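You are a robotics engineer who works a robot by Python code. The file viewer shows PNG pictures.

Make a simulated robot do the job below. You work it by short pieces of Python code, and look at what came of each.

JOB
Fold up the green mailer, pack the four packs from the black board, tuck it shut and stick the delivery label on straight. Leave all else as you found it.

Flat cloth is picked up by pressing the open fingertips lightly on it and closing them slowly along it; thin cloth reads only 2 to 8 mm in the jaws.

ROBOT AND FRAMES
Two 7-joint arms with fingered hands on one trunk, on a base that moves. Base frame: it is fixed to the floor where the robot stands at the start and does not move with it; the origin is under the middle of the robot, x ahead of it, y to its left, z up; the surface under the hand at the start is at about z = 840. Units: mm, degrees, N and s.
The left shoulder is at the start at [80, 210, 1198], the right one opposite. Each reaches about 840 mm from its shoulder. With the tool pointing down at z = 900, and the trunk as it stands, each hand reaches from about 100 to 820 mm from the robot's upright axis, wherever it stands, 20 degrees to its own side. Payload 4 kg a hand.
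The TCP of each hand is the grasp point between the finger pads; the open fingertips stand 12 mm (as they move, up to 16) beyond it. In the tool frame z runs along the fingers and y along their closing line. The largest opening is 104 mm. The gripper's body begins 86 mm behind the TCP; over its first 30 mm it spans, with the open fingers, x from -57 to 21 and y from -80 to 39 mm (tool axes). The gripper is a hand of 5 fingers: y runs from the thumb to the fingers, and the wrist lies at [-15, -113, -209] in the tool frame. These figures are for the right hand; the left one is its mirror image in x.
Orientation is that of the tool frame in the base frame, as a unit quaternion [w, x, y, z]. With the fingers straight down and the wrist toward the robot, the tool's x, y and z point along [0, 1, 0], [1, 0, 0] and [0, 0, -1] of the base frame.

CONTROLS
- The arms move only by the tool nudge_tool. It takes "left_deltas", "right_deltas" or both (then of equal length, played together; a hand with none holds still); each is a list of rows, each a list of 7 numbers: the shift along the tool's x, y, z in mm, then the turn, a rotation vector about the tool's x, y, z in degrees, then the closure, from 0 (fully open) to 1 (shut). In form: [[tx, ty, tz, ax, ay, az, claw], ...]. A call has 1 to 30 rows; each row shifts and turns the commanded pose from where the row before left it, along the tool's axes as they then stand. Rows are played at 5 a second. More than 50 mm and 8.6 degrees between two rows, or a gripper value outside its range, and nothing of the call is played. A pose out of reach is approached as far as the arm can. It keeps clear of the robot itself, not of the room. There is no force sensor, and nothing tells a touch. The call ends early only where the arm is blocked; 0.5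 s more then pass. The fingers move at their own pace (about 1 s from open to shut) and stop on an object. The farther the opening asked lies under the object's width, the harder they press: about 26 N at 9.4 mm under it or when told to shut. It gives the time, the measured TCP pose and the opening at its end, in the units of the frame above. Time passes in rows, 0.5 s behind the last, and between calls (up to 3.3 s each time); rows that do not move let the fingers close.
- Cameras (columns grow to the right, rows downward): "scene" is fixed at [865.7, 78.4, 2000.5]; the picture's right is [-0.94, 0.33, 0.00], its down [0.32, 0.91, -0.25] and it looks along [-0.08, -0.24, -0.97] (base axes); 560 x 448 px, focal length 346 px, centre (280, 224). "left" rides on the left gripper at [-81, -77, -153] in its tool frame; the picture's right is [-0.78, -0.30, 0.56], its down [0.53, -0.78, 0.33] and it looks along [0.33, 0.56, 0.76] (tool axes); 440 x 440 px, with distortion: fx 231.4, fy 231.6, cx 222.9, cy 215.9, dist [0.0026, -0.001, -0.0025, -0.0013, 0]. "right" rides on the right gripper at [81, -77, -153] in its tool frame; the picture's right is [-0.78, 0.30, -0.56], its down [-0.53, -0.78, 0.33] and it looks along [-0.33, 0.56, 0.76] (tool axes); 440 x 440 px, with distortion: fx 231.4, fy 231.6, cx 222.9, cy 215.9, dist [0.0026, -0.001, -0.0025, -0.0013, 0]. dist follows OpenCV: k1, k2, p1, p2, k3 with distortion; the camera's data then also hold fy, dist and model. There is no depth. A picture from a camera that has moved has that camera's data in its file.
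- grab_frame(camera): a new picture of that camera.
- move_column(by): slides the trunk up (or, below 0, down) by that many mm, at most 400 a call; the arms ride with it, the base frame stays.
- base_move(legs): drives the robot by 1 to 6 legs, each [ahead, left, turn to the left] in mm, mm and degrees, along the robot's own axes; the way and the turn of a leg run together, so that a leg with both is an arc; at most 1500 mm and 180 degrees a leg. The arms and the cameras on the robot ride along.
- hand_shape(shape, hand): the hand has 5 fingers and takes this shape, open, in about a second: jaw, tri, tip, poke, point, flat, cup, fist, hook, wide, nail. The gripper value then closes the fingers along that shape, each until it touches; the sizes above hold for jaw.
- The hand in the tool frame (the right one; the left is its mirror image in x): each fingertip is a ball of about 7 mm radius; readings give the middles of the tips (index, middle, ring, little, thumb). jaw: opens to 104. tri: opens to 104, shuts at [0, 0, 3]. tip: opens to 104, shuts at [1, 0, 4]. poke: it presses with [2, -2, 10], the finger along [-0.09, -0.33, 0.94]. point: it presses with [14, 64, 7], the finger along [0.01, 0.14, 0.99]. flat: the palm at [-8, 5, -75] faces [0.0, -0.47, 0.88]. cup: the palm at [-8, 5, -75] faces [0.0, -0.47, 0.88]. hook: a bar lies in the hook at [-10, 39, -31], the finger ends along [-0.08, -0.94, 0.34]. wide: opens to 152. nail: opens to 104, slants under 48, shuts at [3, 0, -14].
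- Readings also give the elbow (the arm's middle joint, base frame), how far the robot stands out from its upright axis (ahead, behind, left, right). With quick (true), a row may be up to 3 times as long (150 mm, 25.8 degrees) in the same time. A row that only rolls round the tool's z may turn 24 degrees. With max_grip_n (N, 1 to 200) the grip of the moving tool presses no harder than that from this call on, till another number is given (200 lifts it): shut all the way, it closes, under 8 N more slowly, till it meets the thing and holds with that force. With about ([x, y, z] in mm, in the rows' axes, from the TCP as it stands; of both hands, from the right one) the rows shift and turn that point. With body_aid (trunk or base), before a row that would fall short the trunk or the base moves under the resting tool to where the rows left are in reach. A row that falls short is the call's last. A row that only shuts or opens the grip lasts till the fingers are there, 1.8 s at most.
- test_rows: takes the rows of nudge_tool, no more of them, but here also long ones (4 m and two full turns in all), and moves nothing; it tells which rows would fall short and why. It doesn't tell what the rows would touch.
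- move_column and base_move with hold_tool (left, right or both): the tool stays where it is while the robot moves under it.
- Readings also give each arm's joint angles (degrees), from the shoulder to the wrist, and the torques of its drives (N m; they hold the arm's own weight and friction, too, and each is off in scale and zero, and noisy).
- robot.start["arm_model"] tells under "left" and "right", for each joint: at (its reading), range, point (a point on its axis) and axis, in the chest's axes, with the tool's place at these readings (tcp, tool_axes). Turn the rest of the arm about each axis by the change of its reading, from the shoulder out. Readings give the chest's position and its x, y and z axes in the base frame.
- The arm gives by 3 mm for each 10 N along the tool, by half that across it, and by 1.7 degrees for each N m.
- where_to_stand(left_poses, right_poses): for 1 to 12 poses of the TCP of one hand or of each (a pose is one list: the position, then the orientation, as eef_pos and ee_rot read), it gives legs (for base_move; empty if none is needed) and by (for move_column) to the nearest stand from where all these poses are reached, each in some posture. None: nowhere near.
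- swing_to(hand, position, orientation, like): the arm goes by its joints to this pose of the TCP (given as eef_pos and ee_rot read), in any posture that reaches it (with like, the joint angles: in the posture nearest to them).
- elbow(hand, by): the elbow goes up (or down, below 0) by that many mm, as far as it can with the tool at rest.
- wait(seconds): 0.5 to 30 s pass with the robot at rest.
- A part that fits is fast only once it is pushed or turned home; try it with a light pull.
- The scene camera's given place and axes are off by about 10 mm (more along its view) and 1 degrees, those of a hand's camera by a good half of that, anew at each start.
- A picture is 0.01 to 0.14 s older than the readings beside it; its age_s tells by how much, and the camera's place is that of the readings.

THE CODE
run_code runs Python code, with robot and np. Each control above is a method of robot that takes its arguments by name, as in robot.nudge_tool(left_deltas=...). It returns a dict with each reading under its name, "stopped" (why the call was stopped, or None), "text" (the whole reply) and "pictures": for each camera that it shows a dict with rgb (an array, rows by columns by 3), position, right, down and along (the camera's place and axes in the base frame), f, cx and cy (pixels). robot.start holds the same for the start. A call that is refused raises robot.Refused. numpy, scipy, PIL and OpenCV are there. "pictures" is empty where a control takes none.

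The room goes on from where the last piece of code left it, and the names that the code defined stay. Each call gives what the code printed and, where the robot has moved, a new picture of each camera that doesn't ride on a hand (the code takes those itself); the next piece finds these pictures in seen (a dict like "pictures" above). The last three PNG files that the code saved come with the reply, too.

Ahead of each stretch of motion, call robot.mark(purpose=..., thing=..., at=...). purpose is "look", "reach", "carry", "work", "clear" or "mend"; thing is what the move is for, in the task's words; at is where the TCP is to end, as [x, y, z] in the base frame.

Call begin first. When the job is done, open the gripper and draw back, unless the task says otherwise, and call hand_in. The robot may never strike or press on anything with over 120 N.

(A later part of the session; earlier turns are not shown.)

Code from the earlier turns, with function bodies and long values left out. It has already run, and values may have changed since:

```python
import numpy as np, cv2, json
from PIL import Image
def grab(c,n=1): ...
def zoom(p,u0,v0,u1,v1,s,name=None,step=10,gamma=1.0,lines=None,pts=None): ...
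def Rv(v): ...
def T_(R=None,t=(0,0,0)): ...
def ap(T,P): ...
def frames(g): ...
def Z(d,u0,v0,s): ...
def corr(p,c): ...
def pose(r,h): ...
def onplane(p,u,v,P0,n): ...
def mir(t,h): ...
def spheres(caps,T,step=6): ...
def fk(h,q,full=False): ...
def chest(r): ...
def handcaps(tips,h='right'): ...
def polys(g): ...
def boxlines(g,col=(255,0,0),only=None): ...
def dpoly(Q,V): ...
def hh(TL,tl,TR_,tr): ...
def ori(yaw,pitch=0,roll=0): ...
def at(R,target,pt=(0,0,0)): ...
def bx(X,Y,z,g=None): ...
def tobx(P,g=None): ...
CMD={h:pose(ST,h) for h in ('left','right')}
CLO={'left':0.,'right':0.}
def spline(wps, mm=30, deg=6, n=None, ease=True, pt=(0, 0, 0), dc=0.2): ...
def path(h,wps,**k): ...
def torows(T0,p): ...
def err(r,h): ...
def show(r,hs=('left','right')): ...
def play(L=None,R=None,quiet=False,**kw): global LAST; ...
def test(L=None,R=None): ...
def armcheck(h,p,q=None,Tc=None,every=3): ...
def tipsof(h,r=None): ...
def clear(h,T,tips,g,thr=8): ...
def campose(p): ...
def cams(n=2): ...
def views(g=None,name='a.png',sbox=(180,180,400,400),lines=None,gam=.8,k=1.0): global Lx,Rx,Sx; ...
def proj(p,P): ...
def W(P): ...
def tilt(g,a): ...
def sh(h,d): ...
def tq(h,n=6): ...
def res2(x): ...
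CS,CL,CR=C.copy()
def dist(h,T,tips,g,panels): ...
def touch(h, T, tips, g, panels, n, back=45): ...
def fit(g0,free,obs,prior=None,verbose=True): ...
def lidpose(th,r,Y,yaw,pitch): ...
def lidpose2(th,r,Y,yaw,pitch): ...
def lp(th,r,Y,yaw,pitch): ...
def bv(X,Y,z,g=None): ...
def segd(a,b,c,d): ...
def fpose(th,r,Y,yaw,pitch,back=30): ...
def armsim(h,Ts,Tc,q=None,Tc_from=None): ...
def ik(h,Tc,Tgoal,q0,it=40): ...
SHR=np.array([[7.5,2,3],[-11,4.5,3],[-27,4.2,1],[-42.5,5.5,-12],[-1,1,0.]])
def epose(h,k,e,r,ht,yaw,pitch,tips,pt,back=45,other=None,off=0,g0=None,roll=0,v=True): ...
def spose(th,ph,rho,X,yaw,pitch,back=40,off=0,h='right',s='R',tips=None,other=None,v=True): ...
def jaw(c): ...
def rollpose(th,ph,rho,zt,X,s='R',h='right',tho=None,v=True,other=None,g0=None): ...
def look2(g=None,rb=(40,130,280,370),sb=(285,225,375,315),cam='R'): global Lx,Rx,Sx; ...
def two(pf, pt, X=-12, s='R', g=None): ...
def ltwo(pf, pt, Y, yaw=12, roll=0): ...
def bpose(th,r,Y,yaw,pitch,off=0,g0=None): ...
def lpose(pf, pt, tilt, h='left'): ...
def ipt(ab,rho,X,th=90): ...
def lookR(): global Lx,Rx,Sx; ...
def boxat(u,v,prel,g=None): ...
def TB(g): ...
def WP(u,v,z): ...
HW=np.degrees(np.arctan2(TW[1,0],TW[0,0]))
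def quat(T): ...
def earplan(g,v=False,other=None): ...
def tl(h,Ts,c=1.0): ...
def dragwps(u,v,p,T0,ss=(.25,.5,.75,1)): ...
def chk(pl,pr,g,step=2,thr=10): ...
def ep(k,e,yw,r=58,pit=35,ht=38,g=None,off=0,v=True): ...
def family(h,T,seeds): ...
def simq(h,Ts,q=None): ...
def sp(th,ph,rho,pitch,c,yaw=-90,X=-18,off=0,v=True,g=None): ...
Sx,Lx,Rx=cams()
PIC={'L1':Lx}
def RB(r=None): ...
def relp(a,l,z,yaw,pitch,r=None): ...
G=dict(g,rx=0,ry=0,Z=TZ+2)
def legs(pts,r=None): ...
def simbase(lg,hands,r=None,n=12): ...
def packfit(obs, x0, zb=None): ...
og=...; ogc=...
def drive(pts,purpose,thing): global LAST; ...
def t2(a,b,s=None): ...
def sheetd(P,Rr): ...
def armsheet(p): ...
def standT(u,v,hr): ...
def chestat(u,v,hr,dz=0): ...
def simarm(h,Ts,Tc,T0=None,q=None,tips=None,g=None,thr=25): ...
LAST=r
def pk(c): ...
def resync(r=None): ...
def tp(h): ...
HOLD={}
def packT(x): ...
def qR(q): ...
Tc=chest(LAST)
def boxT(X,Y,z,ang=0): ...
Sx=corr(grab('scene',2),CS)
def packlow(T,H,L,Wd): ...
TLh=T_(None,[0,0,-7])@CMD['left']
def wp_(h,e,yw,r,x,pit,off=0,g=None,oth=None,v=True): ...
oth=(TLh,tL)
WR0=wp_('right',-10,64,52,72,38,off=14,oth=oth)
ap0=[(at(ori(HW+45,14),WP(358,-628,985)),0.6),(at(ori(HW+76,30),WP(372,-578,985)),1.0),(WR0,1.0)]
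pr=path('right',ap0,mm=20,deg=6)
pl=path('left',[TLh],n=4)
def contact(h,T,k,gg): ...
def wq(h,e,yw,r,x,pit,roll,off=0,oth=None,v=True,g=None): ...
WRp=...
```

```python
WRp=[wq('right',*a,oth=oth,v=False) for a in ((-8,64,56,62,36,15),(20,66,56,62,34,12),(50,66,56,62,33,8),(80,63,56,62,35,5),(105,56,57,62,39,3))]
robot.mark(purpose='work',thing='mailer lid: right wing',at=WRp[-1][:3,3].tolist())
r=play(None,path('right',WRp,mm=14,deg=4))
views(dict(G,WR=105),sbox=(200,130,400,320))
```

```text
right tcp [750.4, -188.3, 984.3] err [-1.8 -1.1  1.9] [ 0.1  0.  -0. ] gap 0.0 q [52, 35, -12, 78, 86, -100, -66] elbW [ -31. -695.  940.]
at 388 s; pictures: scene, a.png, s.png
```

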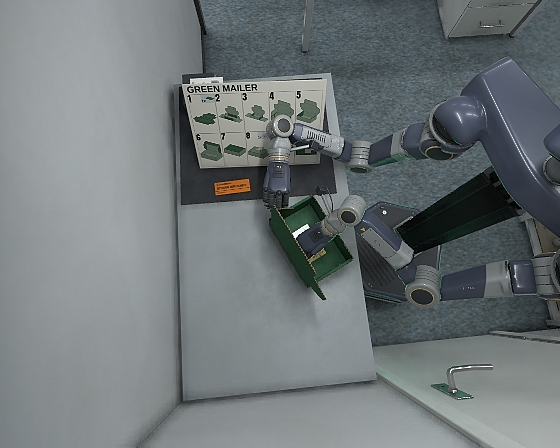

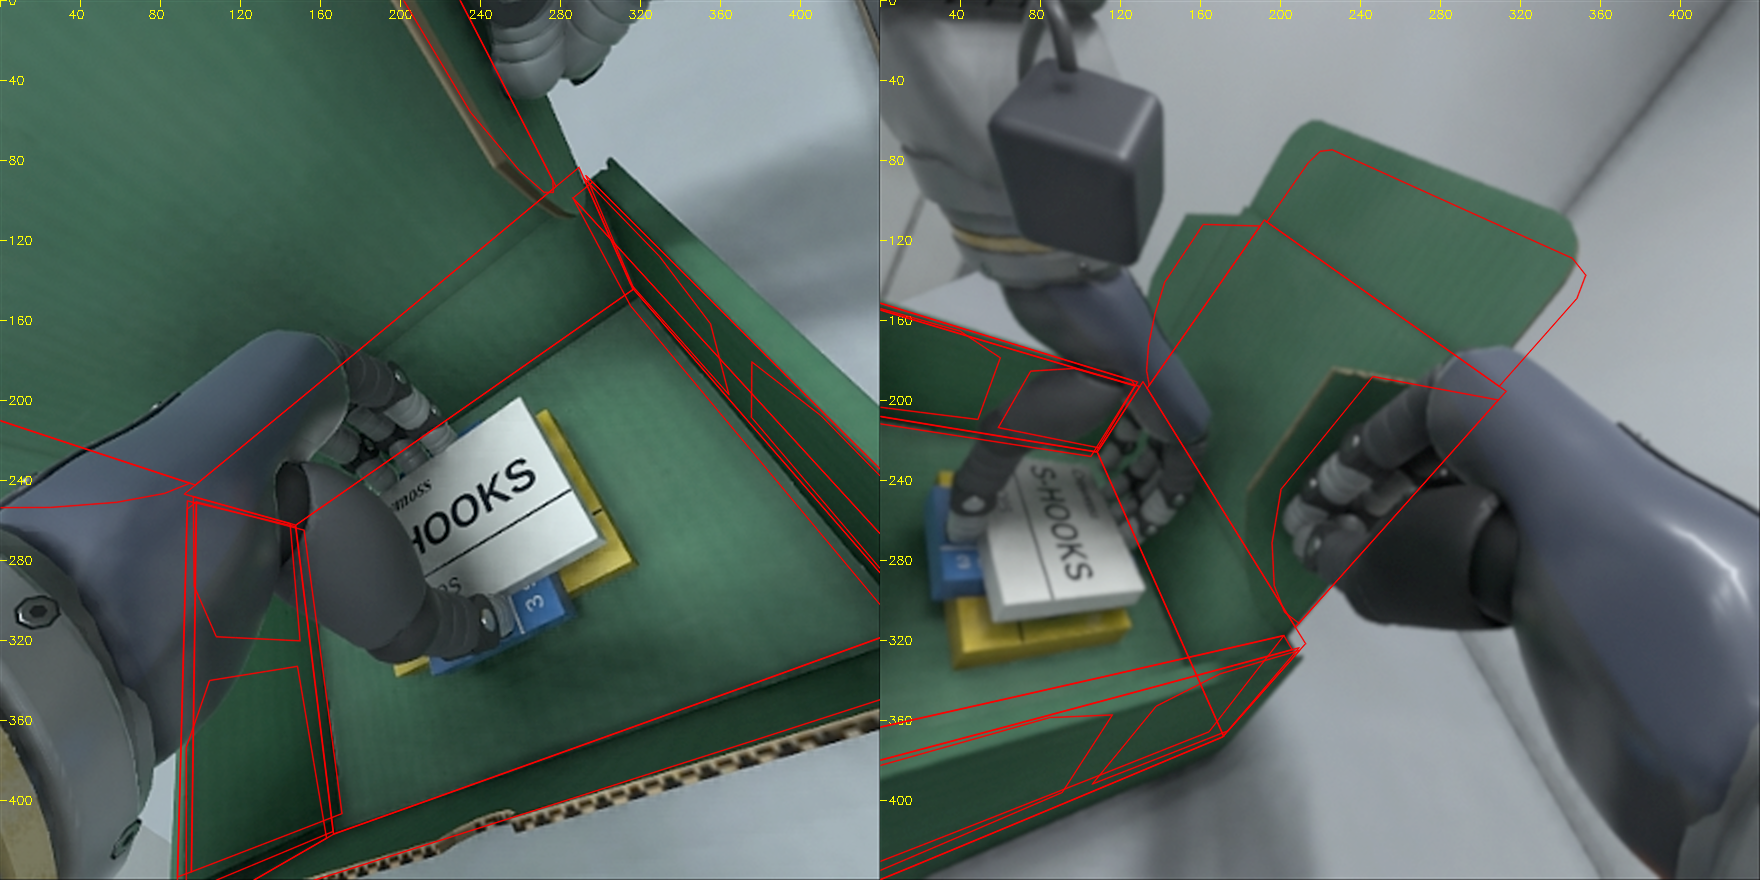

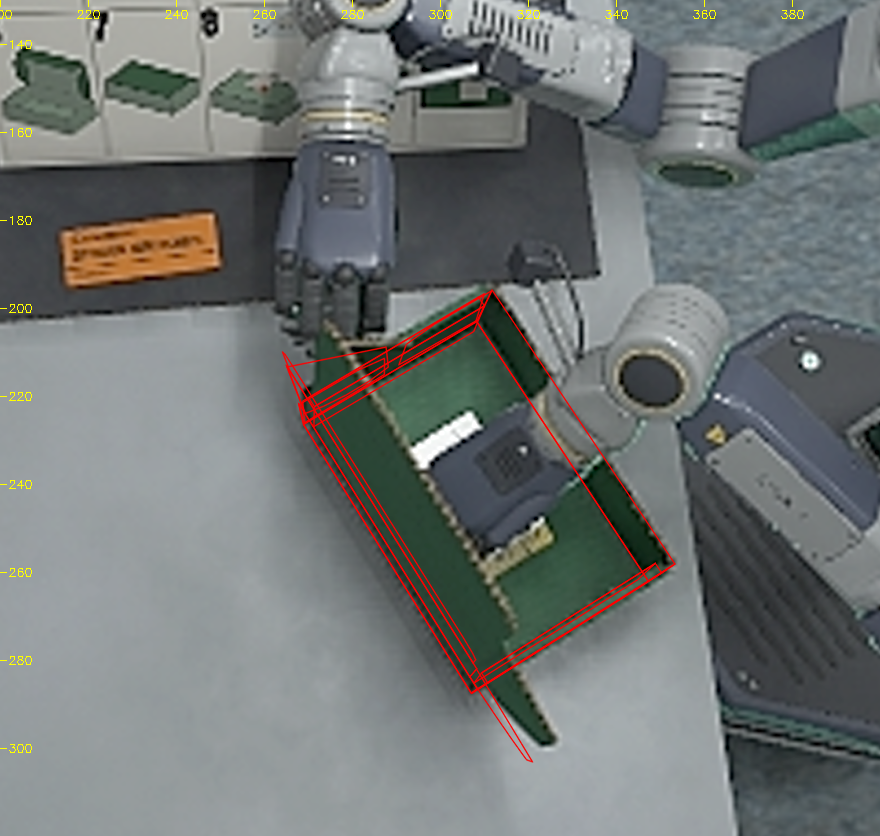

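```python
oR=Z({'w1R':(455,367),'w0R':(367,492),'lfL':(371,207),'w1L':(307,213),'cBR':(346,738)},0,0,2)
oS=Z({'w1L':(555,742),'ftR':(491,290),'ftL':(675,563)},200,130,4.4)
g=fit(dict(G,WR=100,lid=6),['X','Y','psi','lid','WR','WL','B'],[(Rx,oR),(Sx,oS)],prior=dict(X=2,Y=2,psi=1,B=2))
G.update({k:g[k] for k in ('X','Y','psi','lid','WR','WL','B')});psi=G['psi']
print(clear('right',pose(LAST,'right'),tipsof('right'),G,15))
for a in ((120,48,58,60,42,3),(135,40,59,60,44,3),(148,33,60,60,46,3)):
    T=wq('right',*a,oth=oth,g=dict(G,lid=G['lid']-3));simarm('right',[T],Tc,tips=SHR,thr=-50)
```

```text
X=696.3(0.9) Y=-82.7(0.7) psi=11.6(0.3) lid=-0.5(2.7) WR=109.9(1.7) WL=3.3(1.7) B=91.7(2.0) rms 0.91 {}
{'WR': ('f0b', -0.9)}
WR 120 f0b -2.1 contact [ 57.  82. -11.] [ 24. -92. 138.] {'WR': ('f0b', 0.0)} ('cam', 'palm', 49)
     r [53, 26, -11, 88, 84, -93, -63] e 0 elb [ -72. -678.  919.] arm-sheet 35 {}
WR 135 f1b -1.7 contact [ 40.  83. -11.] [ 31. -77. 137.] {'WR': ('f1b', 0.0)} ('cam', 'palm', 33)
     r [52, 19, -12, 96, 81, -84, -61] e 0 elb [-104. -662.  907.] arm-sheet 36 {}
WR 148 f1c -3.1 contact [ 41.  61. -10.] [ 38. -66. 137.] {'WR': ('f1c', 0.0)} ('cam', 'palm', 19)
     r [51, 13, -12, 102, 78, -75, -60] e 0 elb [-132. -647.  900.] arm-sheet 37 {}
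at 388 s; pictures: none, as the robot has not moved
```

```python
gl=dict(G,lid=G['lid']-3)
for a in ((148,45,66,66,38,0),(148,52,72,66,38,0),(148,45,66,70,28,0),(148,52,72,74,30,0),(148,58,76,70,42,0),(148,45,62,60,55,0)):
    print(a);T=wq('right',*a,oth=oth,g=gl)
```

```text
(148, 45, 66, 66, 38, 0)
WR 148 f2b -10.6 contact [ 33.  91. -11.] [ 28. -65. 143.] {'lid': ('f3b', 12.7), 'WR': ('f2b', 0.0)} ('cam', 'ta', 30)
(148, 52, 72, 66, 38, 0)
WR 148 f2b -14.7 contact [ 40.  91. -11.] [ 22. -62. 144.] {'WR': ('f2b', 0.0)} ('cam', 'ta', 32)
(148, 45, 66, 70, 28, 0)
WR 148 f2b -14.7 contact [ 34.  94. -11.] [ 25. -68. 148.] {'lid': ('f3b', 12.1), 'WR': ('f2b', 0.0)} ('cam', 'ta', 33)
(148, 52, 72, 74, 30, 0)
WR 148 f2b -17.8 contact [ 41.  99. -11.] [ 19. -64. 152.] {'WR': ('f2b', 0.0)} ('cam', 'ta', 34)
(148, 58, 76, 70, 42, 0)
WR 148 f2b -16.5 contact [ 45.  95. -11.] [ 18. -60. 148.] {'WR': ('f2b', 0.0)} ('cam', 'ta', 35)
(148, 45, 62, 60, 55, 0)
WR 148 f2c -8.3 contact [ 28.  64. -10.] [ 32. -68. 137.] {'lid': ('f3c', 12.9), 'WR': ('f2c', 0.0)} ('cam', 'palm', 32)
at 388 s; pictures: none, as the robot has not moved
```

```python
Wa=wq('right',129,55,65,56,44,2,oth=oth,g=dict(G,lid=G['lid']-1.5));Wb=wq('right',149,55,75,50,47,0,oth=oth,g=gl)
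simarm('right',[Wa,Wb],Tc,tips=SHR,thr=-50)
W105=CMD['right'].copy()
if hh(oth[0],oth[1],Wb,SHR)[2]>25:
    robot.mark(purpose='work',thing='mailer lid: right wing',at=Wb[:3,3].tolist())
    r=play(None,path('right',[Wa,Wb],mm=10,deg=4))
    views(dict(G,WR=148,lid=gl['lid']),sbox=(200,130,400,320));show(LAST)
```

```text
WR 129 f1b -5.2 contact [ 46.  79. -11.] [ 19. -81. 132.] {'WR': ('f1b', 0.0)} ('cam', 'palm', 44)
WR 149 f2c -15.0 contact [ 44.  54. -10.] [ 20. -59. 128.] {'WR': ('f2c', 0.0)} ('palm', 'f0c', 29)
     r [52, 28, -12, 83, 88, -96, -69] e 0 elb [ -64. -680.  922.] arm-sheet 34 {}
     r [51, 24, -12, 85, 90, -93, -72] e 0 elb [ -81. -670.  914.] arm-sheet 39 {}
right tcp [733.7, -143.3, 968.6] err [ 0.2 -0.6  0.3] [-0.   0.  -0.1] gap 0.0 q [50, 23, -11, 86, 89, -94, -72] elbW [ -81. -665.  911.]
left tcp [705.8, -88.6, 881.4] err [ 2.6 -3.3  9. ] [-0.4 -0.3 -0.3] gap 56.1 q [-33, 54, -46, 62, 1, -89, 69] elbW [-128. -263. 1009.]
right tcp [733.7, -143.3, 968.6] err [ 0.2 -0.6  0.3] [-0.   0.  -0.1] gap 0.0 q [50, 23, -11, 86, 89, -94, -72] elbW [ -81. -665.  911.]
at 394 s; pictures: scene, a.png, s.png
```

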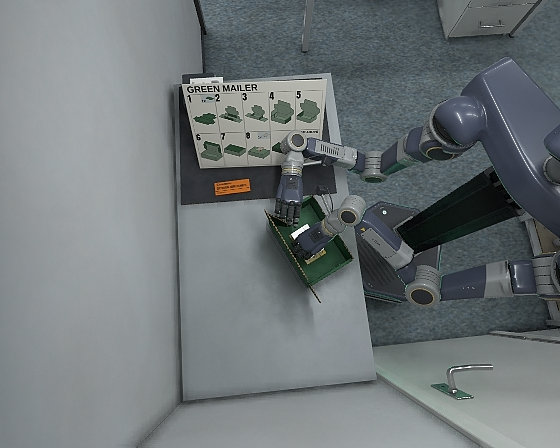

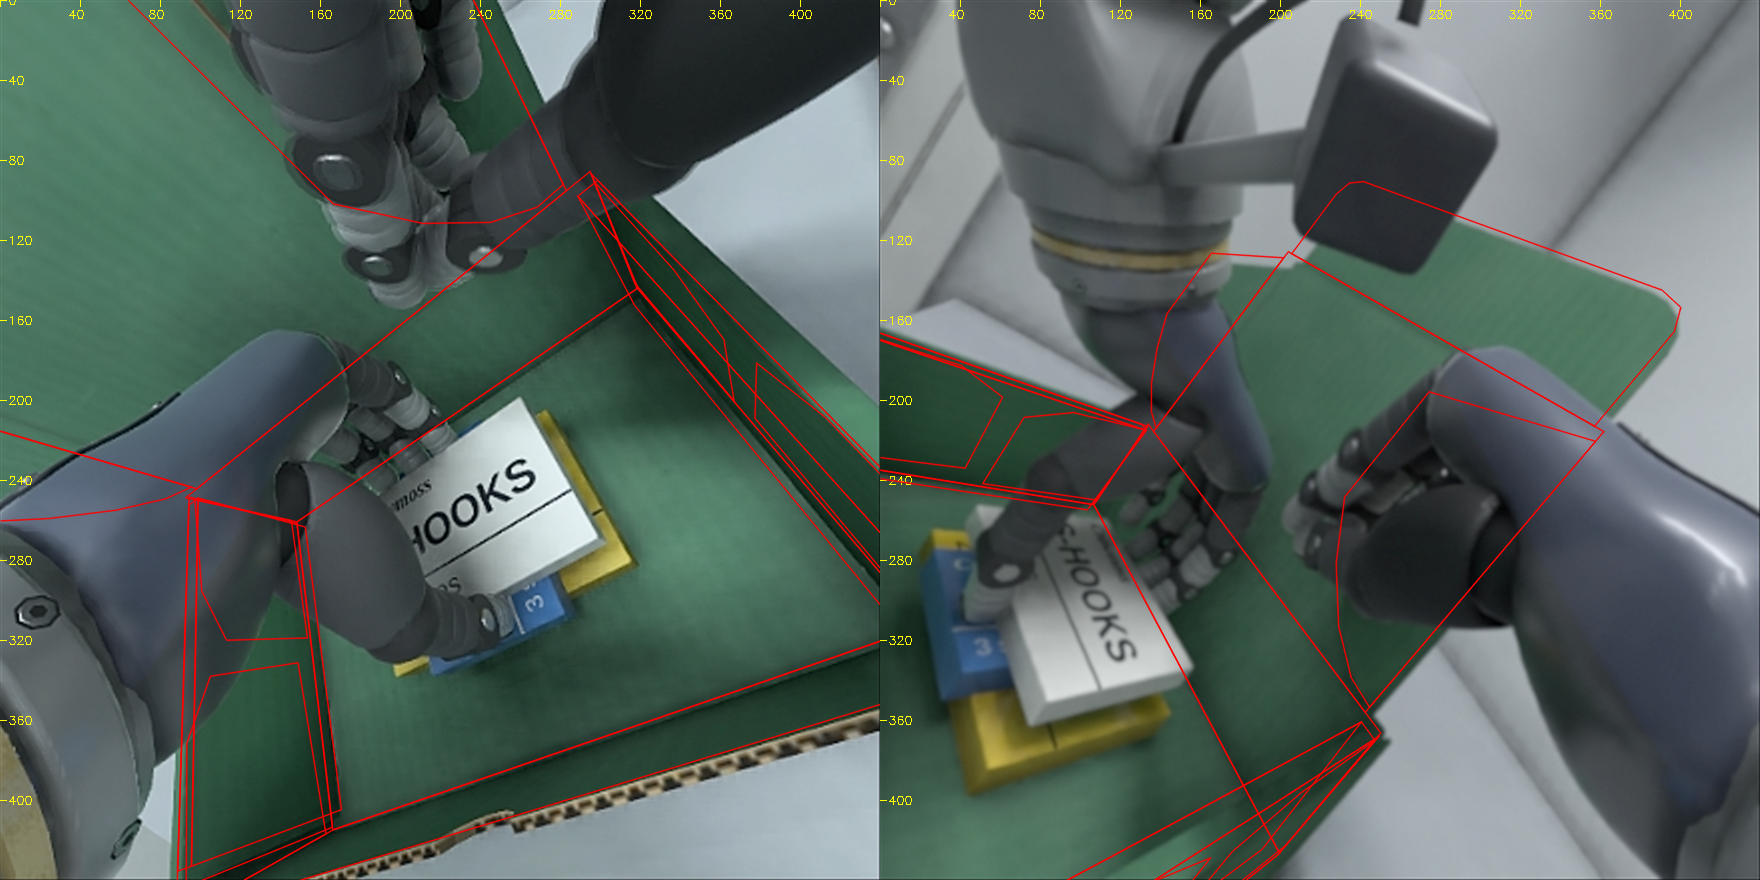

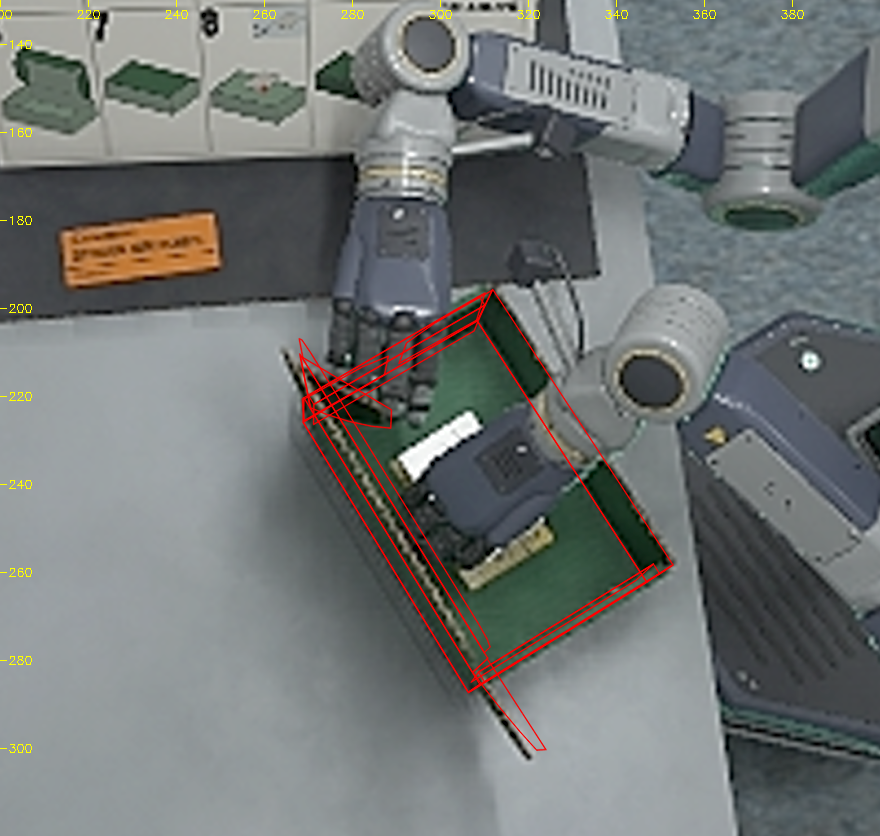

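```python
g=dict(G,WR=146,B=88,lid=-2)
zoom(Sx,255,195,310,245,16,'s.png',gamma=.6,lines=boxlines(g),step=5)
zoom(Lx,80,0,320,150,5,'a.png',gamma=.6,lines=boxlines(g))
print(clear('right',pose(LAST,'right'),tipsof('right'),g,15),LAST['right_fingertips'])
```

```text
{'WR': ('f2c', 5.2)} [[6.3, 5.0, 5.7], [-10.7, 3.1, 4.0], [-27.4, 2.3, 0.3], [-41.3, 4.8, -11.6], [-2.0, -1.5, 2.1]]
at 394 s; pictures: s.png, a.png
```

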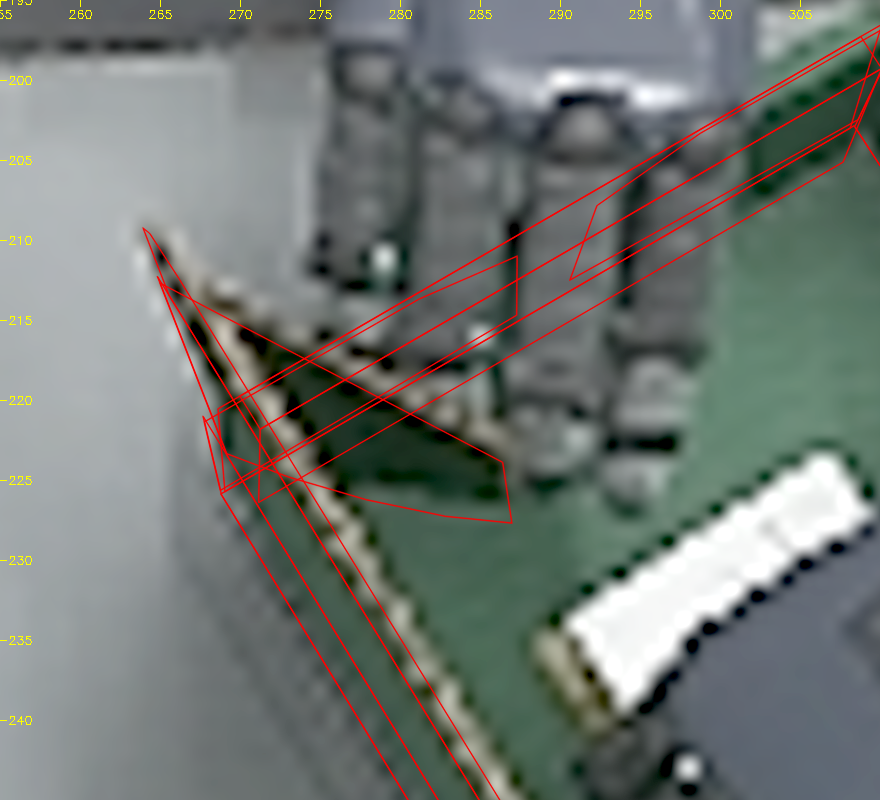

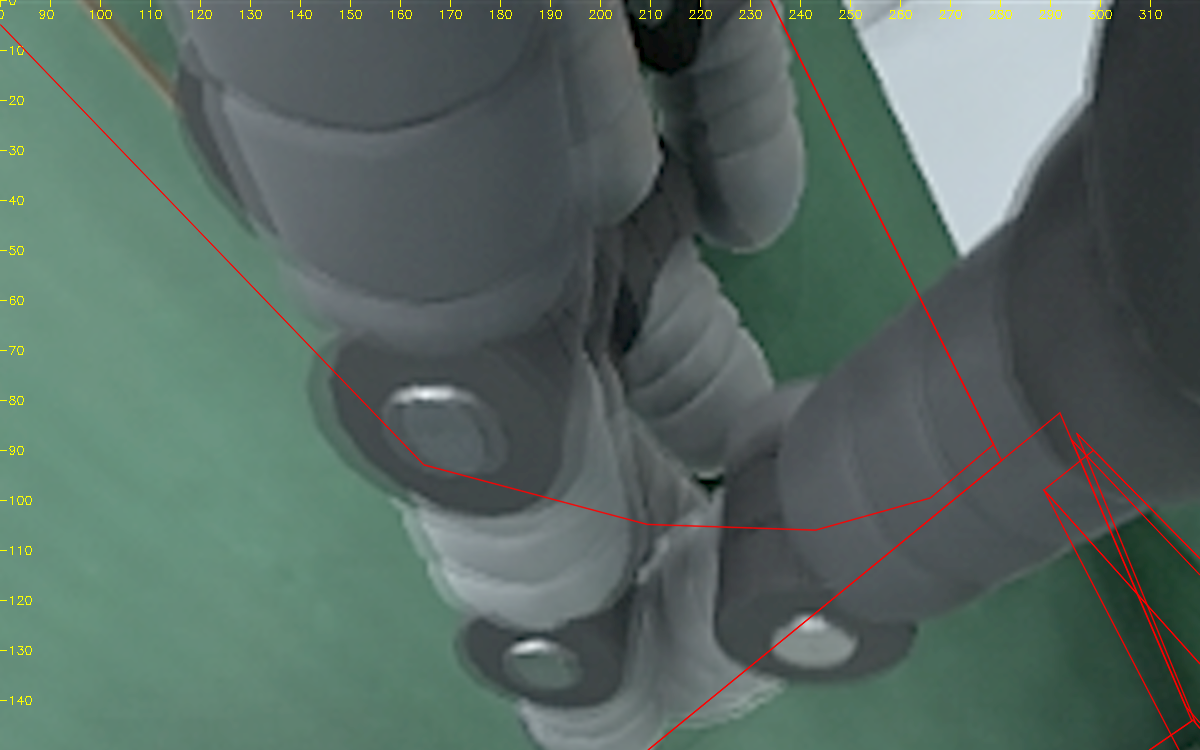

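```python
G.update(B=88,lid=-2)
Wc=sh('right',bv(6,4,0))
To=at(ori(HW+og[2]+90,0,0)@Rv([0,-3,0]),WP(og[0]-22,og[1],858),(-4,0,0))
To1=T_(None,[0,0,28])@To
wr=[(at(ori(psi+55,44),bx(12,-95,131),SHR[0]),1.0),(at(ori(psi+56,34),bx(8,-152,134),SHR[0]),1.0),(at(ori(HW+84,14),WP(310,-632,950)),0.7),(To1,0.36)]
pr=path('right',[Wc],n=2)+spline([(Wc,1.0)]+wr,mm=20,deg=5)
g=dict(G,WR=86)
simarm('right',[w[0] for w in wr]+[To],Tc,tips=SHR,g=g)
for T,c in pr[4::2]: print(clear('right',T,jaw(c),g,20),end=' ')
print()
WL0=wq('left',0,56,56,62,36,17,off=14)
WLp=[wq('left',*a) for a in ((2,56,56,62,36,17),(25,58,56,62,34,13),(50,60,56,62,33,8),(80,60,56,62,35,5),(108,56,57,62,39,3),(130,55,65,56,44,2),(153,55,75,50,47,0))]
TL0=T_(None,[0,0,7])@CMD['left']
wl=[(TL0,0.2),(T_(None,bv(-6,0,58))@TL0,0.3),(at(ori(psi-20,12),bx(-15,120,125)),0.8),(at(ori(psi-45,28,-10),bx(50,225,135)),1.0),(at(ori(psi-54,35,-16),bx(108,200,136)),1.0),(WL0,1.0)]
simarm('left',[w[0] for w in wl]+WLp,Tc,tips=SHR,thr=15)
print(armsim('left',[w[0] for w in wl]+WLp,Tc))
```

```text
r [52, 28, -9, 82, 88, -99, -71] e 0 elb [ -64. -680.  922.] arm-sheet 28 {'WR': ('f2b', -8.0), 'sheet': ('wr', 39.8)}
     r [55, 38, -9, 76, 82, -107, -70] e 0 elb [ -25. -707.  948.] arm-sheet 17 {'sheet': ('wr', 30.0)}
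     r [53, 55, -14, 55, 66, -108, -80] e 0 elb [  37. -731. 1010.] arm-sheet 17 {}
     r [45, 72, -19, 16, 55, -94, -104] e 0 elb [  92. -717. 1088.] arm-sheet 31 {}
     r [44, 72, -19, 10, 55, -91, -108] e 0 elb [  93. -713. 1088.] arm-sheet 36 {'table': ('f0c', 7.4), 'sheet': ('wr', 38.9)}
{'WR': ('f2b', -8.0), 'sheet': ('wr', 39.2)} {'WR': ('f0b', 10.9), 'sheet': ('wr', 31.4)} {'sheet': ('wr', 33.8)} {} {} {} {} 
WL 0 f0c -1.1 contact [ 56. -62. -10.] [111. 167. 136.] {'WL': ('tb', 13.7)} 
WL 2 f0c -1.1 contact [ 56. -62. -10.] [ 95. 167. 137.] {'WL': ('f0c', 0.1)} 
WL 25 f0c -1.0 contact [ 56. -62. -10.] [ 72. 166. 139.] {'WL': ('f0c', 0.0)} 
WL 50 f0b -1.7 contact [ 52. -83. -11.] [ 51. 155. 140.] {'WL': ('f0b', 0.0)} 
WL 80 f0b -3.7 contact [ 54. -83. -11.] [ 34. 133. 141.] {'WL': ('f0b', 0.0)} 
WL 108 f0b -3.0 contact [ 57. -84. -11.] [ 29. 105. 142.] {'WL': ('f0b', 0.0)} 
WL 130 f1b -4.5 contact [ 47. -80. -11.] [ 28.  80. 136.] {'WL': ('f1b', 0.0)} 
WL 153 f2c -17.0 contact [ 45. -55. -10.] [ 29.  56. 130.] {'WL': ('f2c', 0.0)} 
     l [-33, 54, -46, 61, 1, -89, 69] e 0 elb [-130. -262. 1009.] arm-sheet 290 {}
     l [-34, 59, -44, 66, 3, -97, 67] e 0 elb [-115. -265. 1028.] arm-sheet 299 {}
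     l [-6, 36, -48, 107, -1, -91, 36] e 0 elb [-212. -178.  947.] arm-sheet 336 {}
     l [24, 26, -34, 103, 51, -66, -20] e 0 elb [-299. -152.  920.] arm-sheet 486 {}
     l [20, 36, -33, 81, 72, -59, -33] e 0 elb [-259. -123.  946.] arm-sheet 625 {'wall': ('wr', 33.5)}
     l [16, 39, -33, 77, 75, -56, -35] e 0 elb [-245. -123.  952.] arm-sheet 622 {}
     l [18, 36, -34, 81, 73, -57, -33] e 0 elb [-255. -128.  945.] arm-sheet 619 {'WL': ('f0c', 1.4)}
     l [19, 34, -35, 87, 70, -60, -32] e 0 elb [-262. -131.  941.] arm-sheet 616 {'WL': ('f1c', -3.5)}
     l [18, 33, -36, 92, 65, -62, -33] e 0 elb [-268. -137.  936.] arm-sheet 604 {'WL': ('f2b', -8.0)}
     l [17, 29, -38, 96, 61, -58, -32] e 0 elb [-277. -150.  927.] arm-sheet 581 {'WL': ('f3b', -0.4)}
     l [14, 24, -40, 100, 52, -48, -28] e 0 elb [-289. -169.  917.] arm-sheet 542 {'WL': ('f3b', 10.4)}
     l [11, 21, -42, 98, 51, -38, -31] e 0 elb [-298. -181.  912.] arm-sheet 511 {'WL': ('f3b', 14.9)}
     l [9, 21, -44, 95, 52, -31, -34] e 0 elb [-296. -185.  912.] arm-sheet 484 {}
({'e': 0, 'lim': 18, 'hand': 5, 'wall': 67, 'elbz': 9999, 'j': 6}, [9, 21, -44, 95, 52, -31, -34], array([-296., -184.,  912.]))
at 394 s; pictures: none, as the robot has not moved
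```

```python
To=at(ori(HW+og[2]+90,0,0)@Rv([0,-4,0]),WP(og[0]-25,og[1],858),(-4,0,0));To1=T_(None,[0,0,28])@To
for y2,p2_,y3,p3,u3,v3,z3 in [(50,26,72,6,300,-612,975),(45,24,62,6,315,-622,985),(45,24,55,4,335,-630,985)]:
    wr=[(at(ori(psi+52,40),bx(12,-95,133),SHR[0]),1.0),(at(ori(psi+y2,p2_),bx(8,-150,140),SHR[0]),1.0),(at(ori(HW+y3,p3),WP(u3,v3,z3)),0.8),(at(ori(HW+80,1),WP(368,-652,930)),0.5),(To1,0.36)]
    simarm('right',[w[0] for w in wr]+[To],Tc,tips=SHR,g=g)
    pr=spline([(Wc,1.0)]+wr,mm=20,deg=5)
    print([ (min(v[1] for k,v in clear('right',T,jaw(c),g,60).items() if k in('WR','lid','tuck')) if any(k in clear('right',T,jaw(c),g,60) for k in ('WR','lid','tuck')) else None) for T,c in pr],min(hh(oth[0],oth[1],T,jaw(c))[2] for T,c in pr))
```

```text
r [53, 27, -10, 87, 84, -98, -67] e 0 elb [ -66. -679.  921.] arm-sheet 37 {'WR': ('f2b', -8.0)}
     r [55, 37, -10, 85, 74, -105, -62] e 0 elb [ -27. -705.  947.] arm-sheet 33 {'WR': ('f0b', 21.0)}
     r [51, 52, -15, 72, 58, -106, -60] e 0 elb [  30. -720.  996.] arm-sheet 35 {}
     r [48, 66, -17, 36, 55, -99, -83] e 0 elb [  76. -724. 1060.] arm-sheet 38 {}
     r [46, 70, -19, 21, 54, -95, -103] e 0 elb [  85. -720. 1076.] arm-sheet 50 {}
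     r [45, 69, -19, 17, 54, -92, -107] e 0 elb [  85. -716. 1073.] arm-sheet 35 {'table': ('f0c', 7.2), 'sheet': ('wr', 38.5)}
[-9.0, -9.0, -8.0, -4.3, 7.1, 19.4, 28.8, 38.3, 48.3, 58.9, None, None, None, None, None, None, None, None] 31
     r [53, 27, -10, 87, 84, -98, -67] e 0 elb [ -66. -679.  921.] arm-sheet 37 {'WR': ('f2b', -8.0)}
     r [55, 36, -10, 89, 71, -103, -58] e 0 elb [ -34. -702.  942.] arm-sheet 37 {'WR': ('f0a', 20.3)}
     r [51, 52, -14, 74, 54, -102, -53] e 0 elb [  29. -721.  996.] arm-sheet 39 {}
     r [47, 66, -17, 36, 54, -99, -83] e 0 elb [  76. -724. 1060.] arm-sheet 38 {}
     r [46, 70, -18, 21, 54, -95, -103] e 0 elb [  85. -719. 1075.] arm-sheet 50 {}
     r [45, 69, -19, 17, 54, -92, -107] e 0 elb [  85. -716. 1073.] arm-sheet 35 {'table': ('f0c', 7.2), 'sheet': ('wr', 38.5)}
[-9.0, -9.0, -8.0, -6.5, 2.5, 12.4, 24.7, 38.5, 54.6, None, None, None, None, None, None, None, None, None] 32
     r [53, 27, -10, 87, 84, -98, -67] e 0 elb [ -66. -679.  921.] arm-sheet 37 {'WR': ('f2b', -8.0)}
     r [55, 36, -10, 89, 71, -103, -58] e 0 elb [ -34. -702.  942.] arm-sheet 37 {'WR': ('f0a', 20.3)}
     r [50, 54, -15, 72, 50, -99, -48] e 0 elb [  36. -721. 1003.] arm-sheet 39 {}
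     r [47, 66, -17, 36, 54, -99, -83] e 0 elb [  76. -723. 1060.] arm-sheet 39 {}
     r [46, 70, -18, 21, 54, -95, -103] e 0 elb [  85. -719. 1075.] arm-sheet 50 {}
     r [45, 69, -18, 17, 54, -92, -107] e 0 elb [  85. -716. 1073.] arm-sheet 35 {'table': ('f0c', 7.2), 'sheet': ('wr', 38.5)}
[-9.0, -9.0, -8.0, -6.4, 2.6, 12.6, 25.1, 40.2, 58.0, None, None, None, None, None, None, None, None, None, None, None] 32
at 394 s; pictures: none, as the robot has not moved
```

```python
wr=[(at(ori(psi+52,40),bx(12,-95,133),SHR[0]),1.0),(at(ori(psi+46,24),bx(8,-150,140),SHR[0]),1.0),(at(ori(HW+62,6),WP(315,-622,985)),0.8),(at(ori(HW+80,1),WP(368,-652,930)),0.5),(To1,0.36)]
robot.mark(purpose='work',thing='mailer lid: right wing',at=Wc[:3,3].tolist())
r=play(None,[(sh('right',bv(3,2,0)),1.0),(Wc,1.0)],quiet=True)
Sz=corr(grab('scene',1),CS);a=zoom(Sz,255,195,310,245,12,gamma=.6,lines=boxlines(dict(G,WR=150)),step=5)
robot.mark(purpose='reach',thing='orange pack (brushes)',at=To[:3,3].tolist())
r=play(None,path('right',wr,mm=20,deg=5))
Rz=corr(grab('right',3),CR);Sx=corr(grab('scene',2),CS);Lx=corr(grab('left',2),CL);PIC['R8']=Rz
b=zoom(Sx,255,195,310,245,12,gamma=.6,lines=boxlines(dict(G,WR=90)),step=5);Image.fromarray(np.hstack([a,b])).save('s.png')
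a=zoom(Lx,0,0,440,440,2,step=40,gamma=.8,lines=boxlines(dict(G,WR=90)));b=zoom(Rz,0,0,440,440,2,step=40,gamma=.8,lines=pk(ogc),pts=tp('right'))
Image.fromarray(np.hstack([a,b])).save('a.png')
print(W(ap(pose(LAST,'right'),np.array(LAST['right_fingertips']))).round(1))
```

```text
right tcp [848.3, -347.1, 885.2] err [ 1.1  2.1 -0.5] [ 0.2  0.1 -0.1] gap 66.5 q [47, 69, -24, 23, 60, -95, -102] elbW [  83. -727. 1076.]
[[ 369.8 -620.6  880.4]
 [ 386.7 -621.4  881.6]
 [ 403.7 -619.2  886.3]
 [ 418.3 -618.   899.9]
 [ 377.9 -702.9  882.1]]
at 400 s; pictures: scene, s.png, a.png
```

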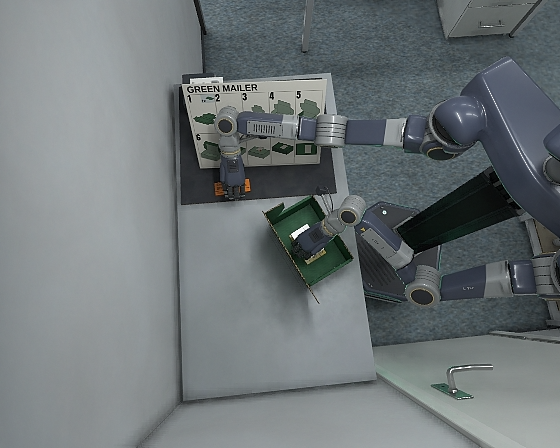

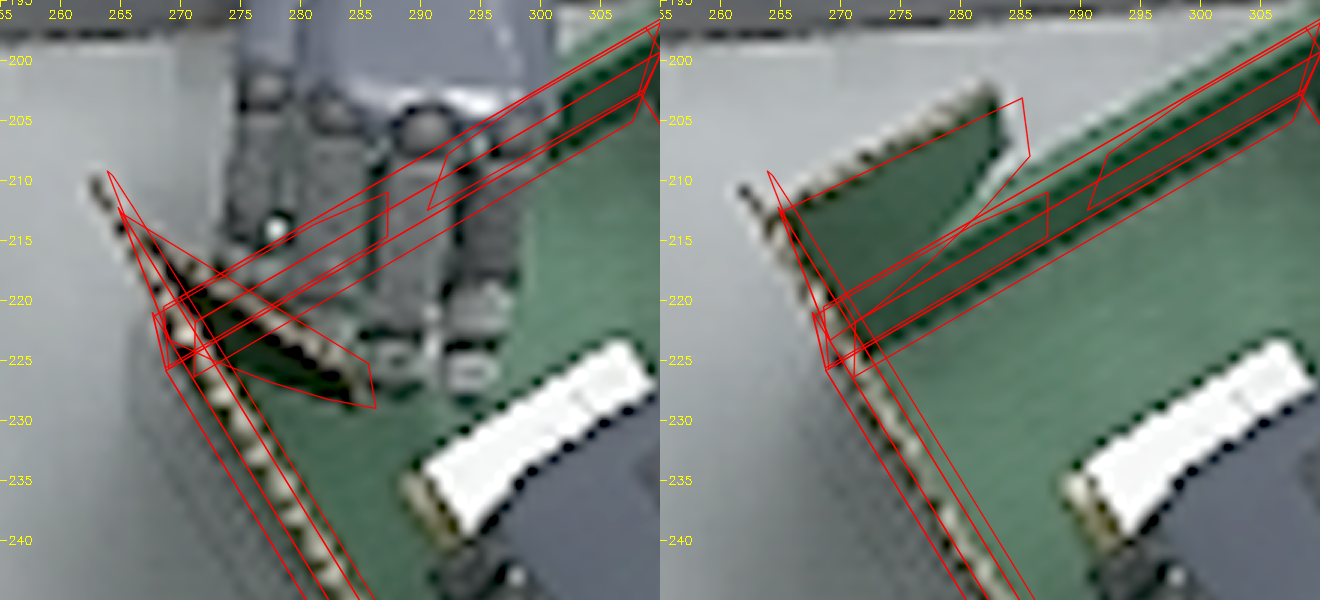

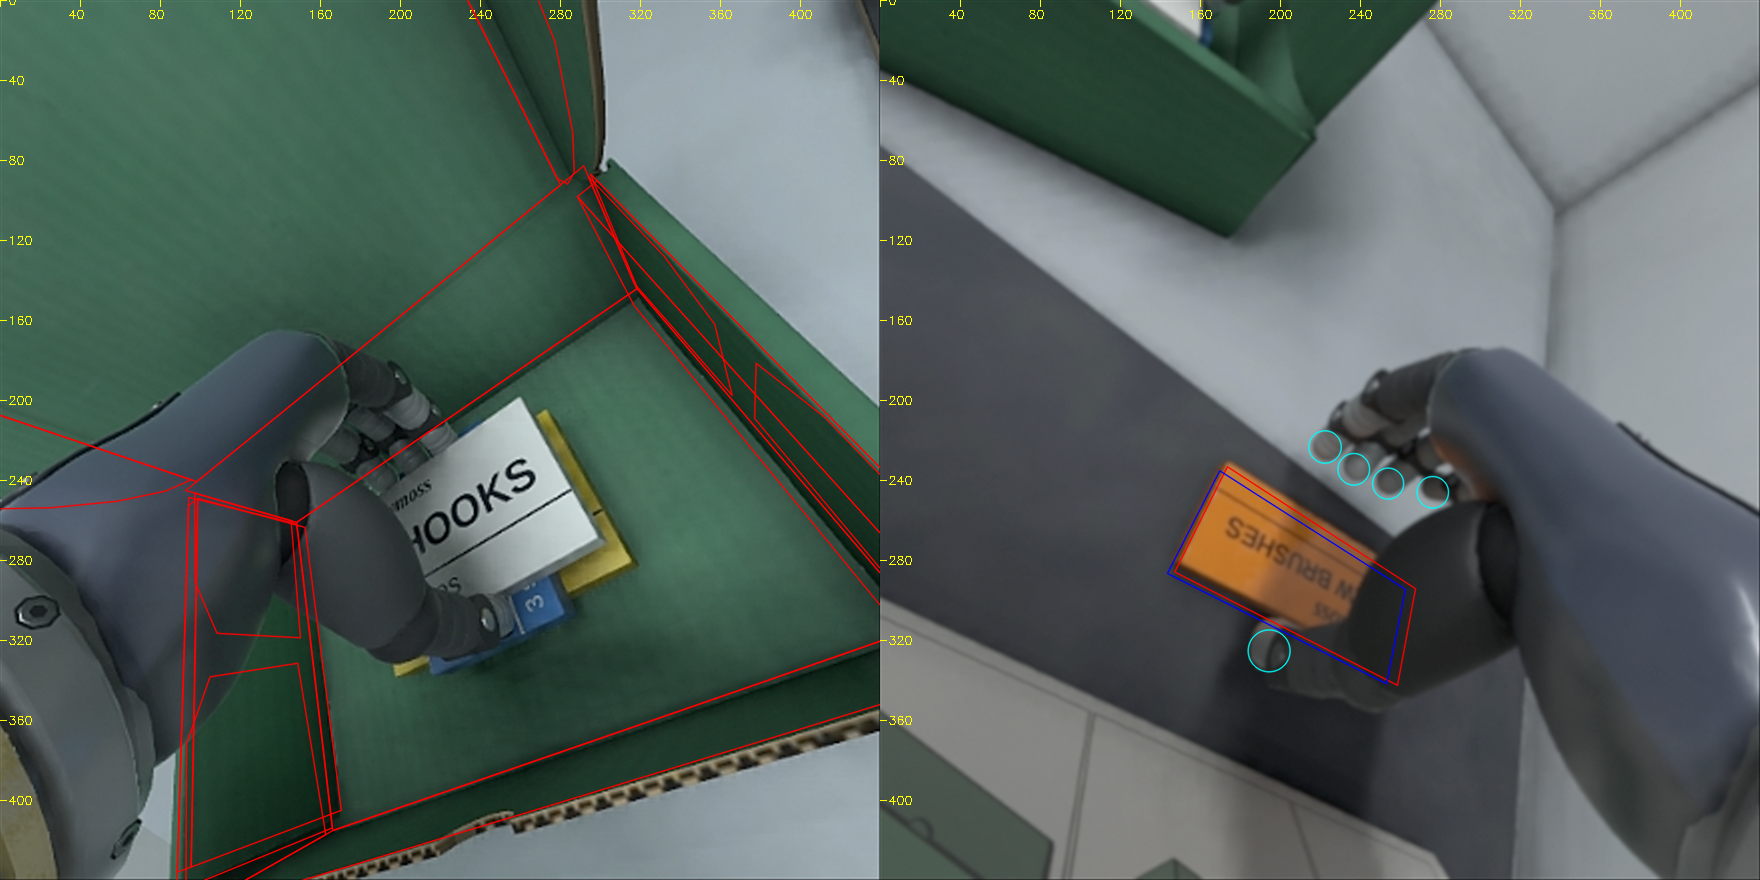

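```python
G.update(WR=85,B=88,lid=-4)
og2,ogc=packfit([(PIC['L2'],Z(dict(A=(80,450),B=(120,357),C=(341,290),D=(305,395),d=(312,407)),170,70,7)),(PIC['R8'],Z(dict(D=(1228-880,461),C=(1175-880,567)),0,0,2)),(PIC['R7'],Z(dict(A=(1298-880,464),B=(1336-880,512),C=(1237-880,632),D=(1186-880,572)),0,0,2)),(PIC['R6'],Z(dict(A=(585,153),B=(638,198),C=(624,314),D=(561,267)),0,0,2.4))],og,zb=848)
To=at(ori(HW+og2[2]+90,0.5,0)@Rv([0,-3,0]),WP(og2[0]-23,og2[1]-0.5,857),(-4,0,0))
pr=path('right',[(To,0.42)],n=5)+[(To,.52),(To,.75),(To,.75),(To,.75)]
r=play(None,pr,max_grip_n=14)
print(W(ap(pose(LAST,'right'),np.array(LAST['right_fingertips']))).round(1))
Rz=corr(grab('right',2),CR)
zoom(Rz,110,160,330,380,4,'a.png',gamma=.8,lines=pk(ogc),pts=tp('right'))
```

```text
u,v,ang,L,W,top,bot [ 404.8 -662.4    1.7  123.2   47.4  856.5  848. ] sd [0.9 0.5 0.4 1.5 0.8 0.8 0.3] rms 0.68
right tcp [850.8, -349.4, 861.8] err [ 1.9 -0.3  5. ] [-0.2 -0.  -0. ] gap 40.1 q [45, 72, -24, 13, 60, -91, -107] elbW [  90. -720. 1087.]
[[ 373.  -636.6  858.4]
 [ 389.4 -636.3  858.7]
 [ 405.8 -638.   864.2]
 [ 420.2 -638.2  875.7]
 [ 380.3 -692.6  858.6]]
at 403 s; pictures: scene, a.png
```

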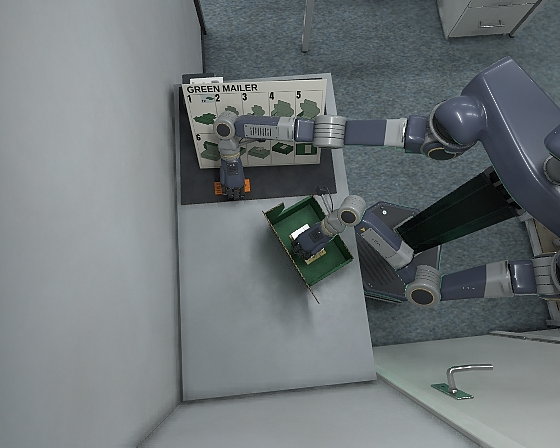

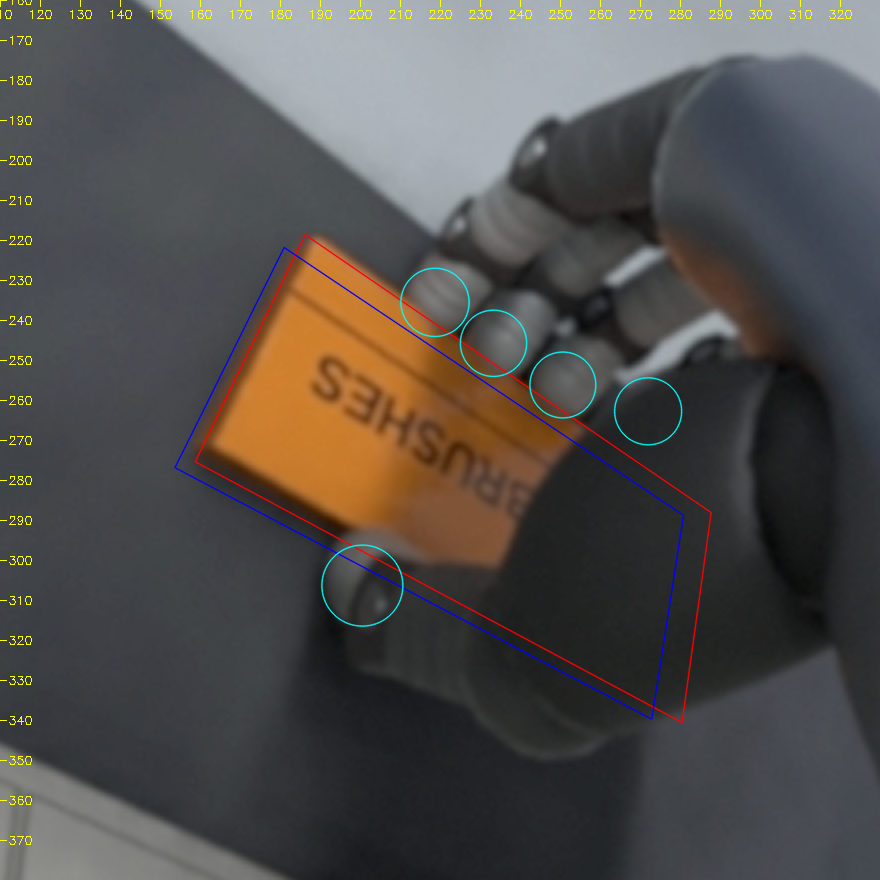

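```python
ogx=og2.copy();ogx[6]=851;ogx[1]=-664;ogx[0]=406;HOLD['right']=np.linalg.inv(pose(LAST,'right'))@packT(ogx)
T0=CMD['right'].copy();TL0=T_(None,[0,0,6])@CMD['left']
wl=[(TL0,0.5),(T_(None,[0,0,2])@TL0,0.2),(T_(None,bv(-6,0,58))@TL0,0.22),(at(ori(psi-20,12),bx(-20,125,128)),0.75)]
pl=path('left',wl,mm=24,deg=6,dc=.16)
pr=[(T_(None,[0,0,z])@T0,CLO['right']) for z in (3,7,13,21,29,35,38)]
chk(pl,pr,G,step=3,thr=15)
robot.mark(purpose='carry',thing='orange pack (brushes)',at=bx(0,0,55).tolist())
r=play(pl,pr)
views(None,sbox=(200,130,400,320))
```

```text
0 {} {'table': ('f0c', 8.7), 'sheet': ('wr', 38.3)} ('cam', 'cam', 206)
3 {} {} ('cam', 'cam', 206)
6 {} {} ('cam', 'cam', 236)
9 {} {} ('f0b', 'f0a', 317)
11 {} {} ('f0b', 'f0a', 364)
left tcp [652.8, 36.7, 968.8] err [1.2 1.  0.8] [0.1 0.  0.2] gap 25.2 q [-2, 39, -54, 109, 2, -93, 40] elbW [-205. -159.  955.]
right tcp [848.2, -347.4, 895.1] err [-0.7  1.7  0.3] [-0.   0.2 -0. ] gap 36.5 q [47, 71, -23, 22, 59, -96, -101] elbW [  82. -726. 1082.]
at 406 s; pictures: scene, a.png, s.png
```

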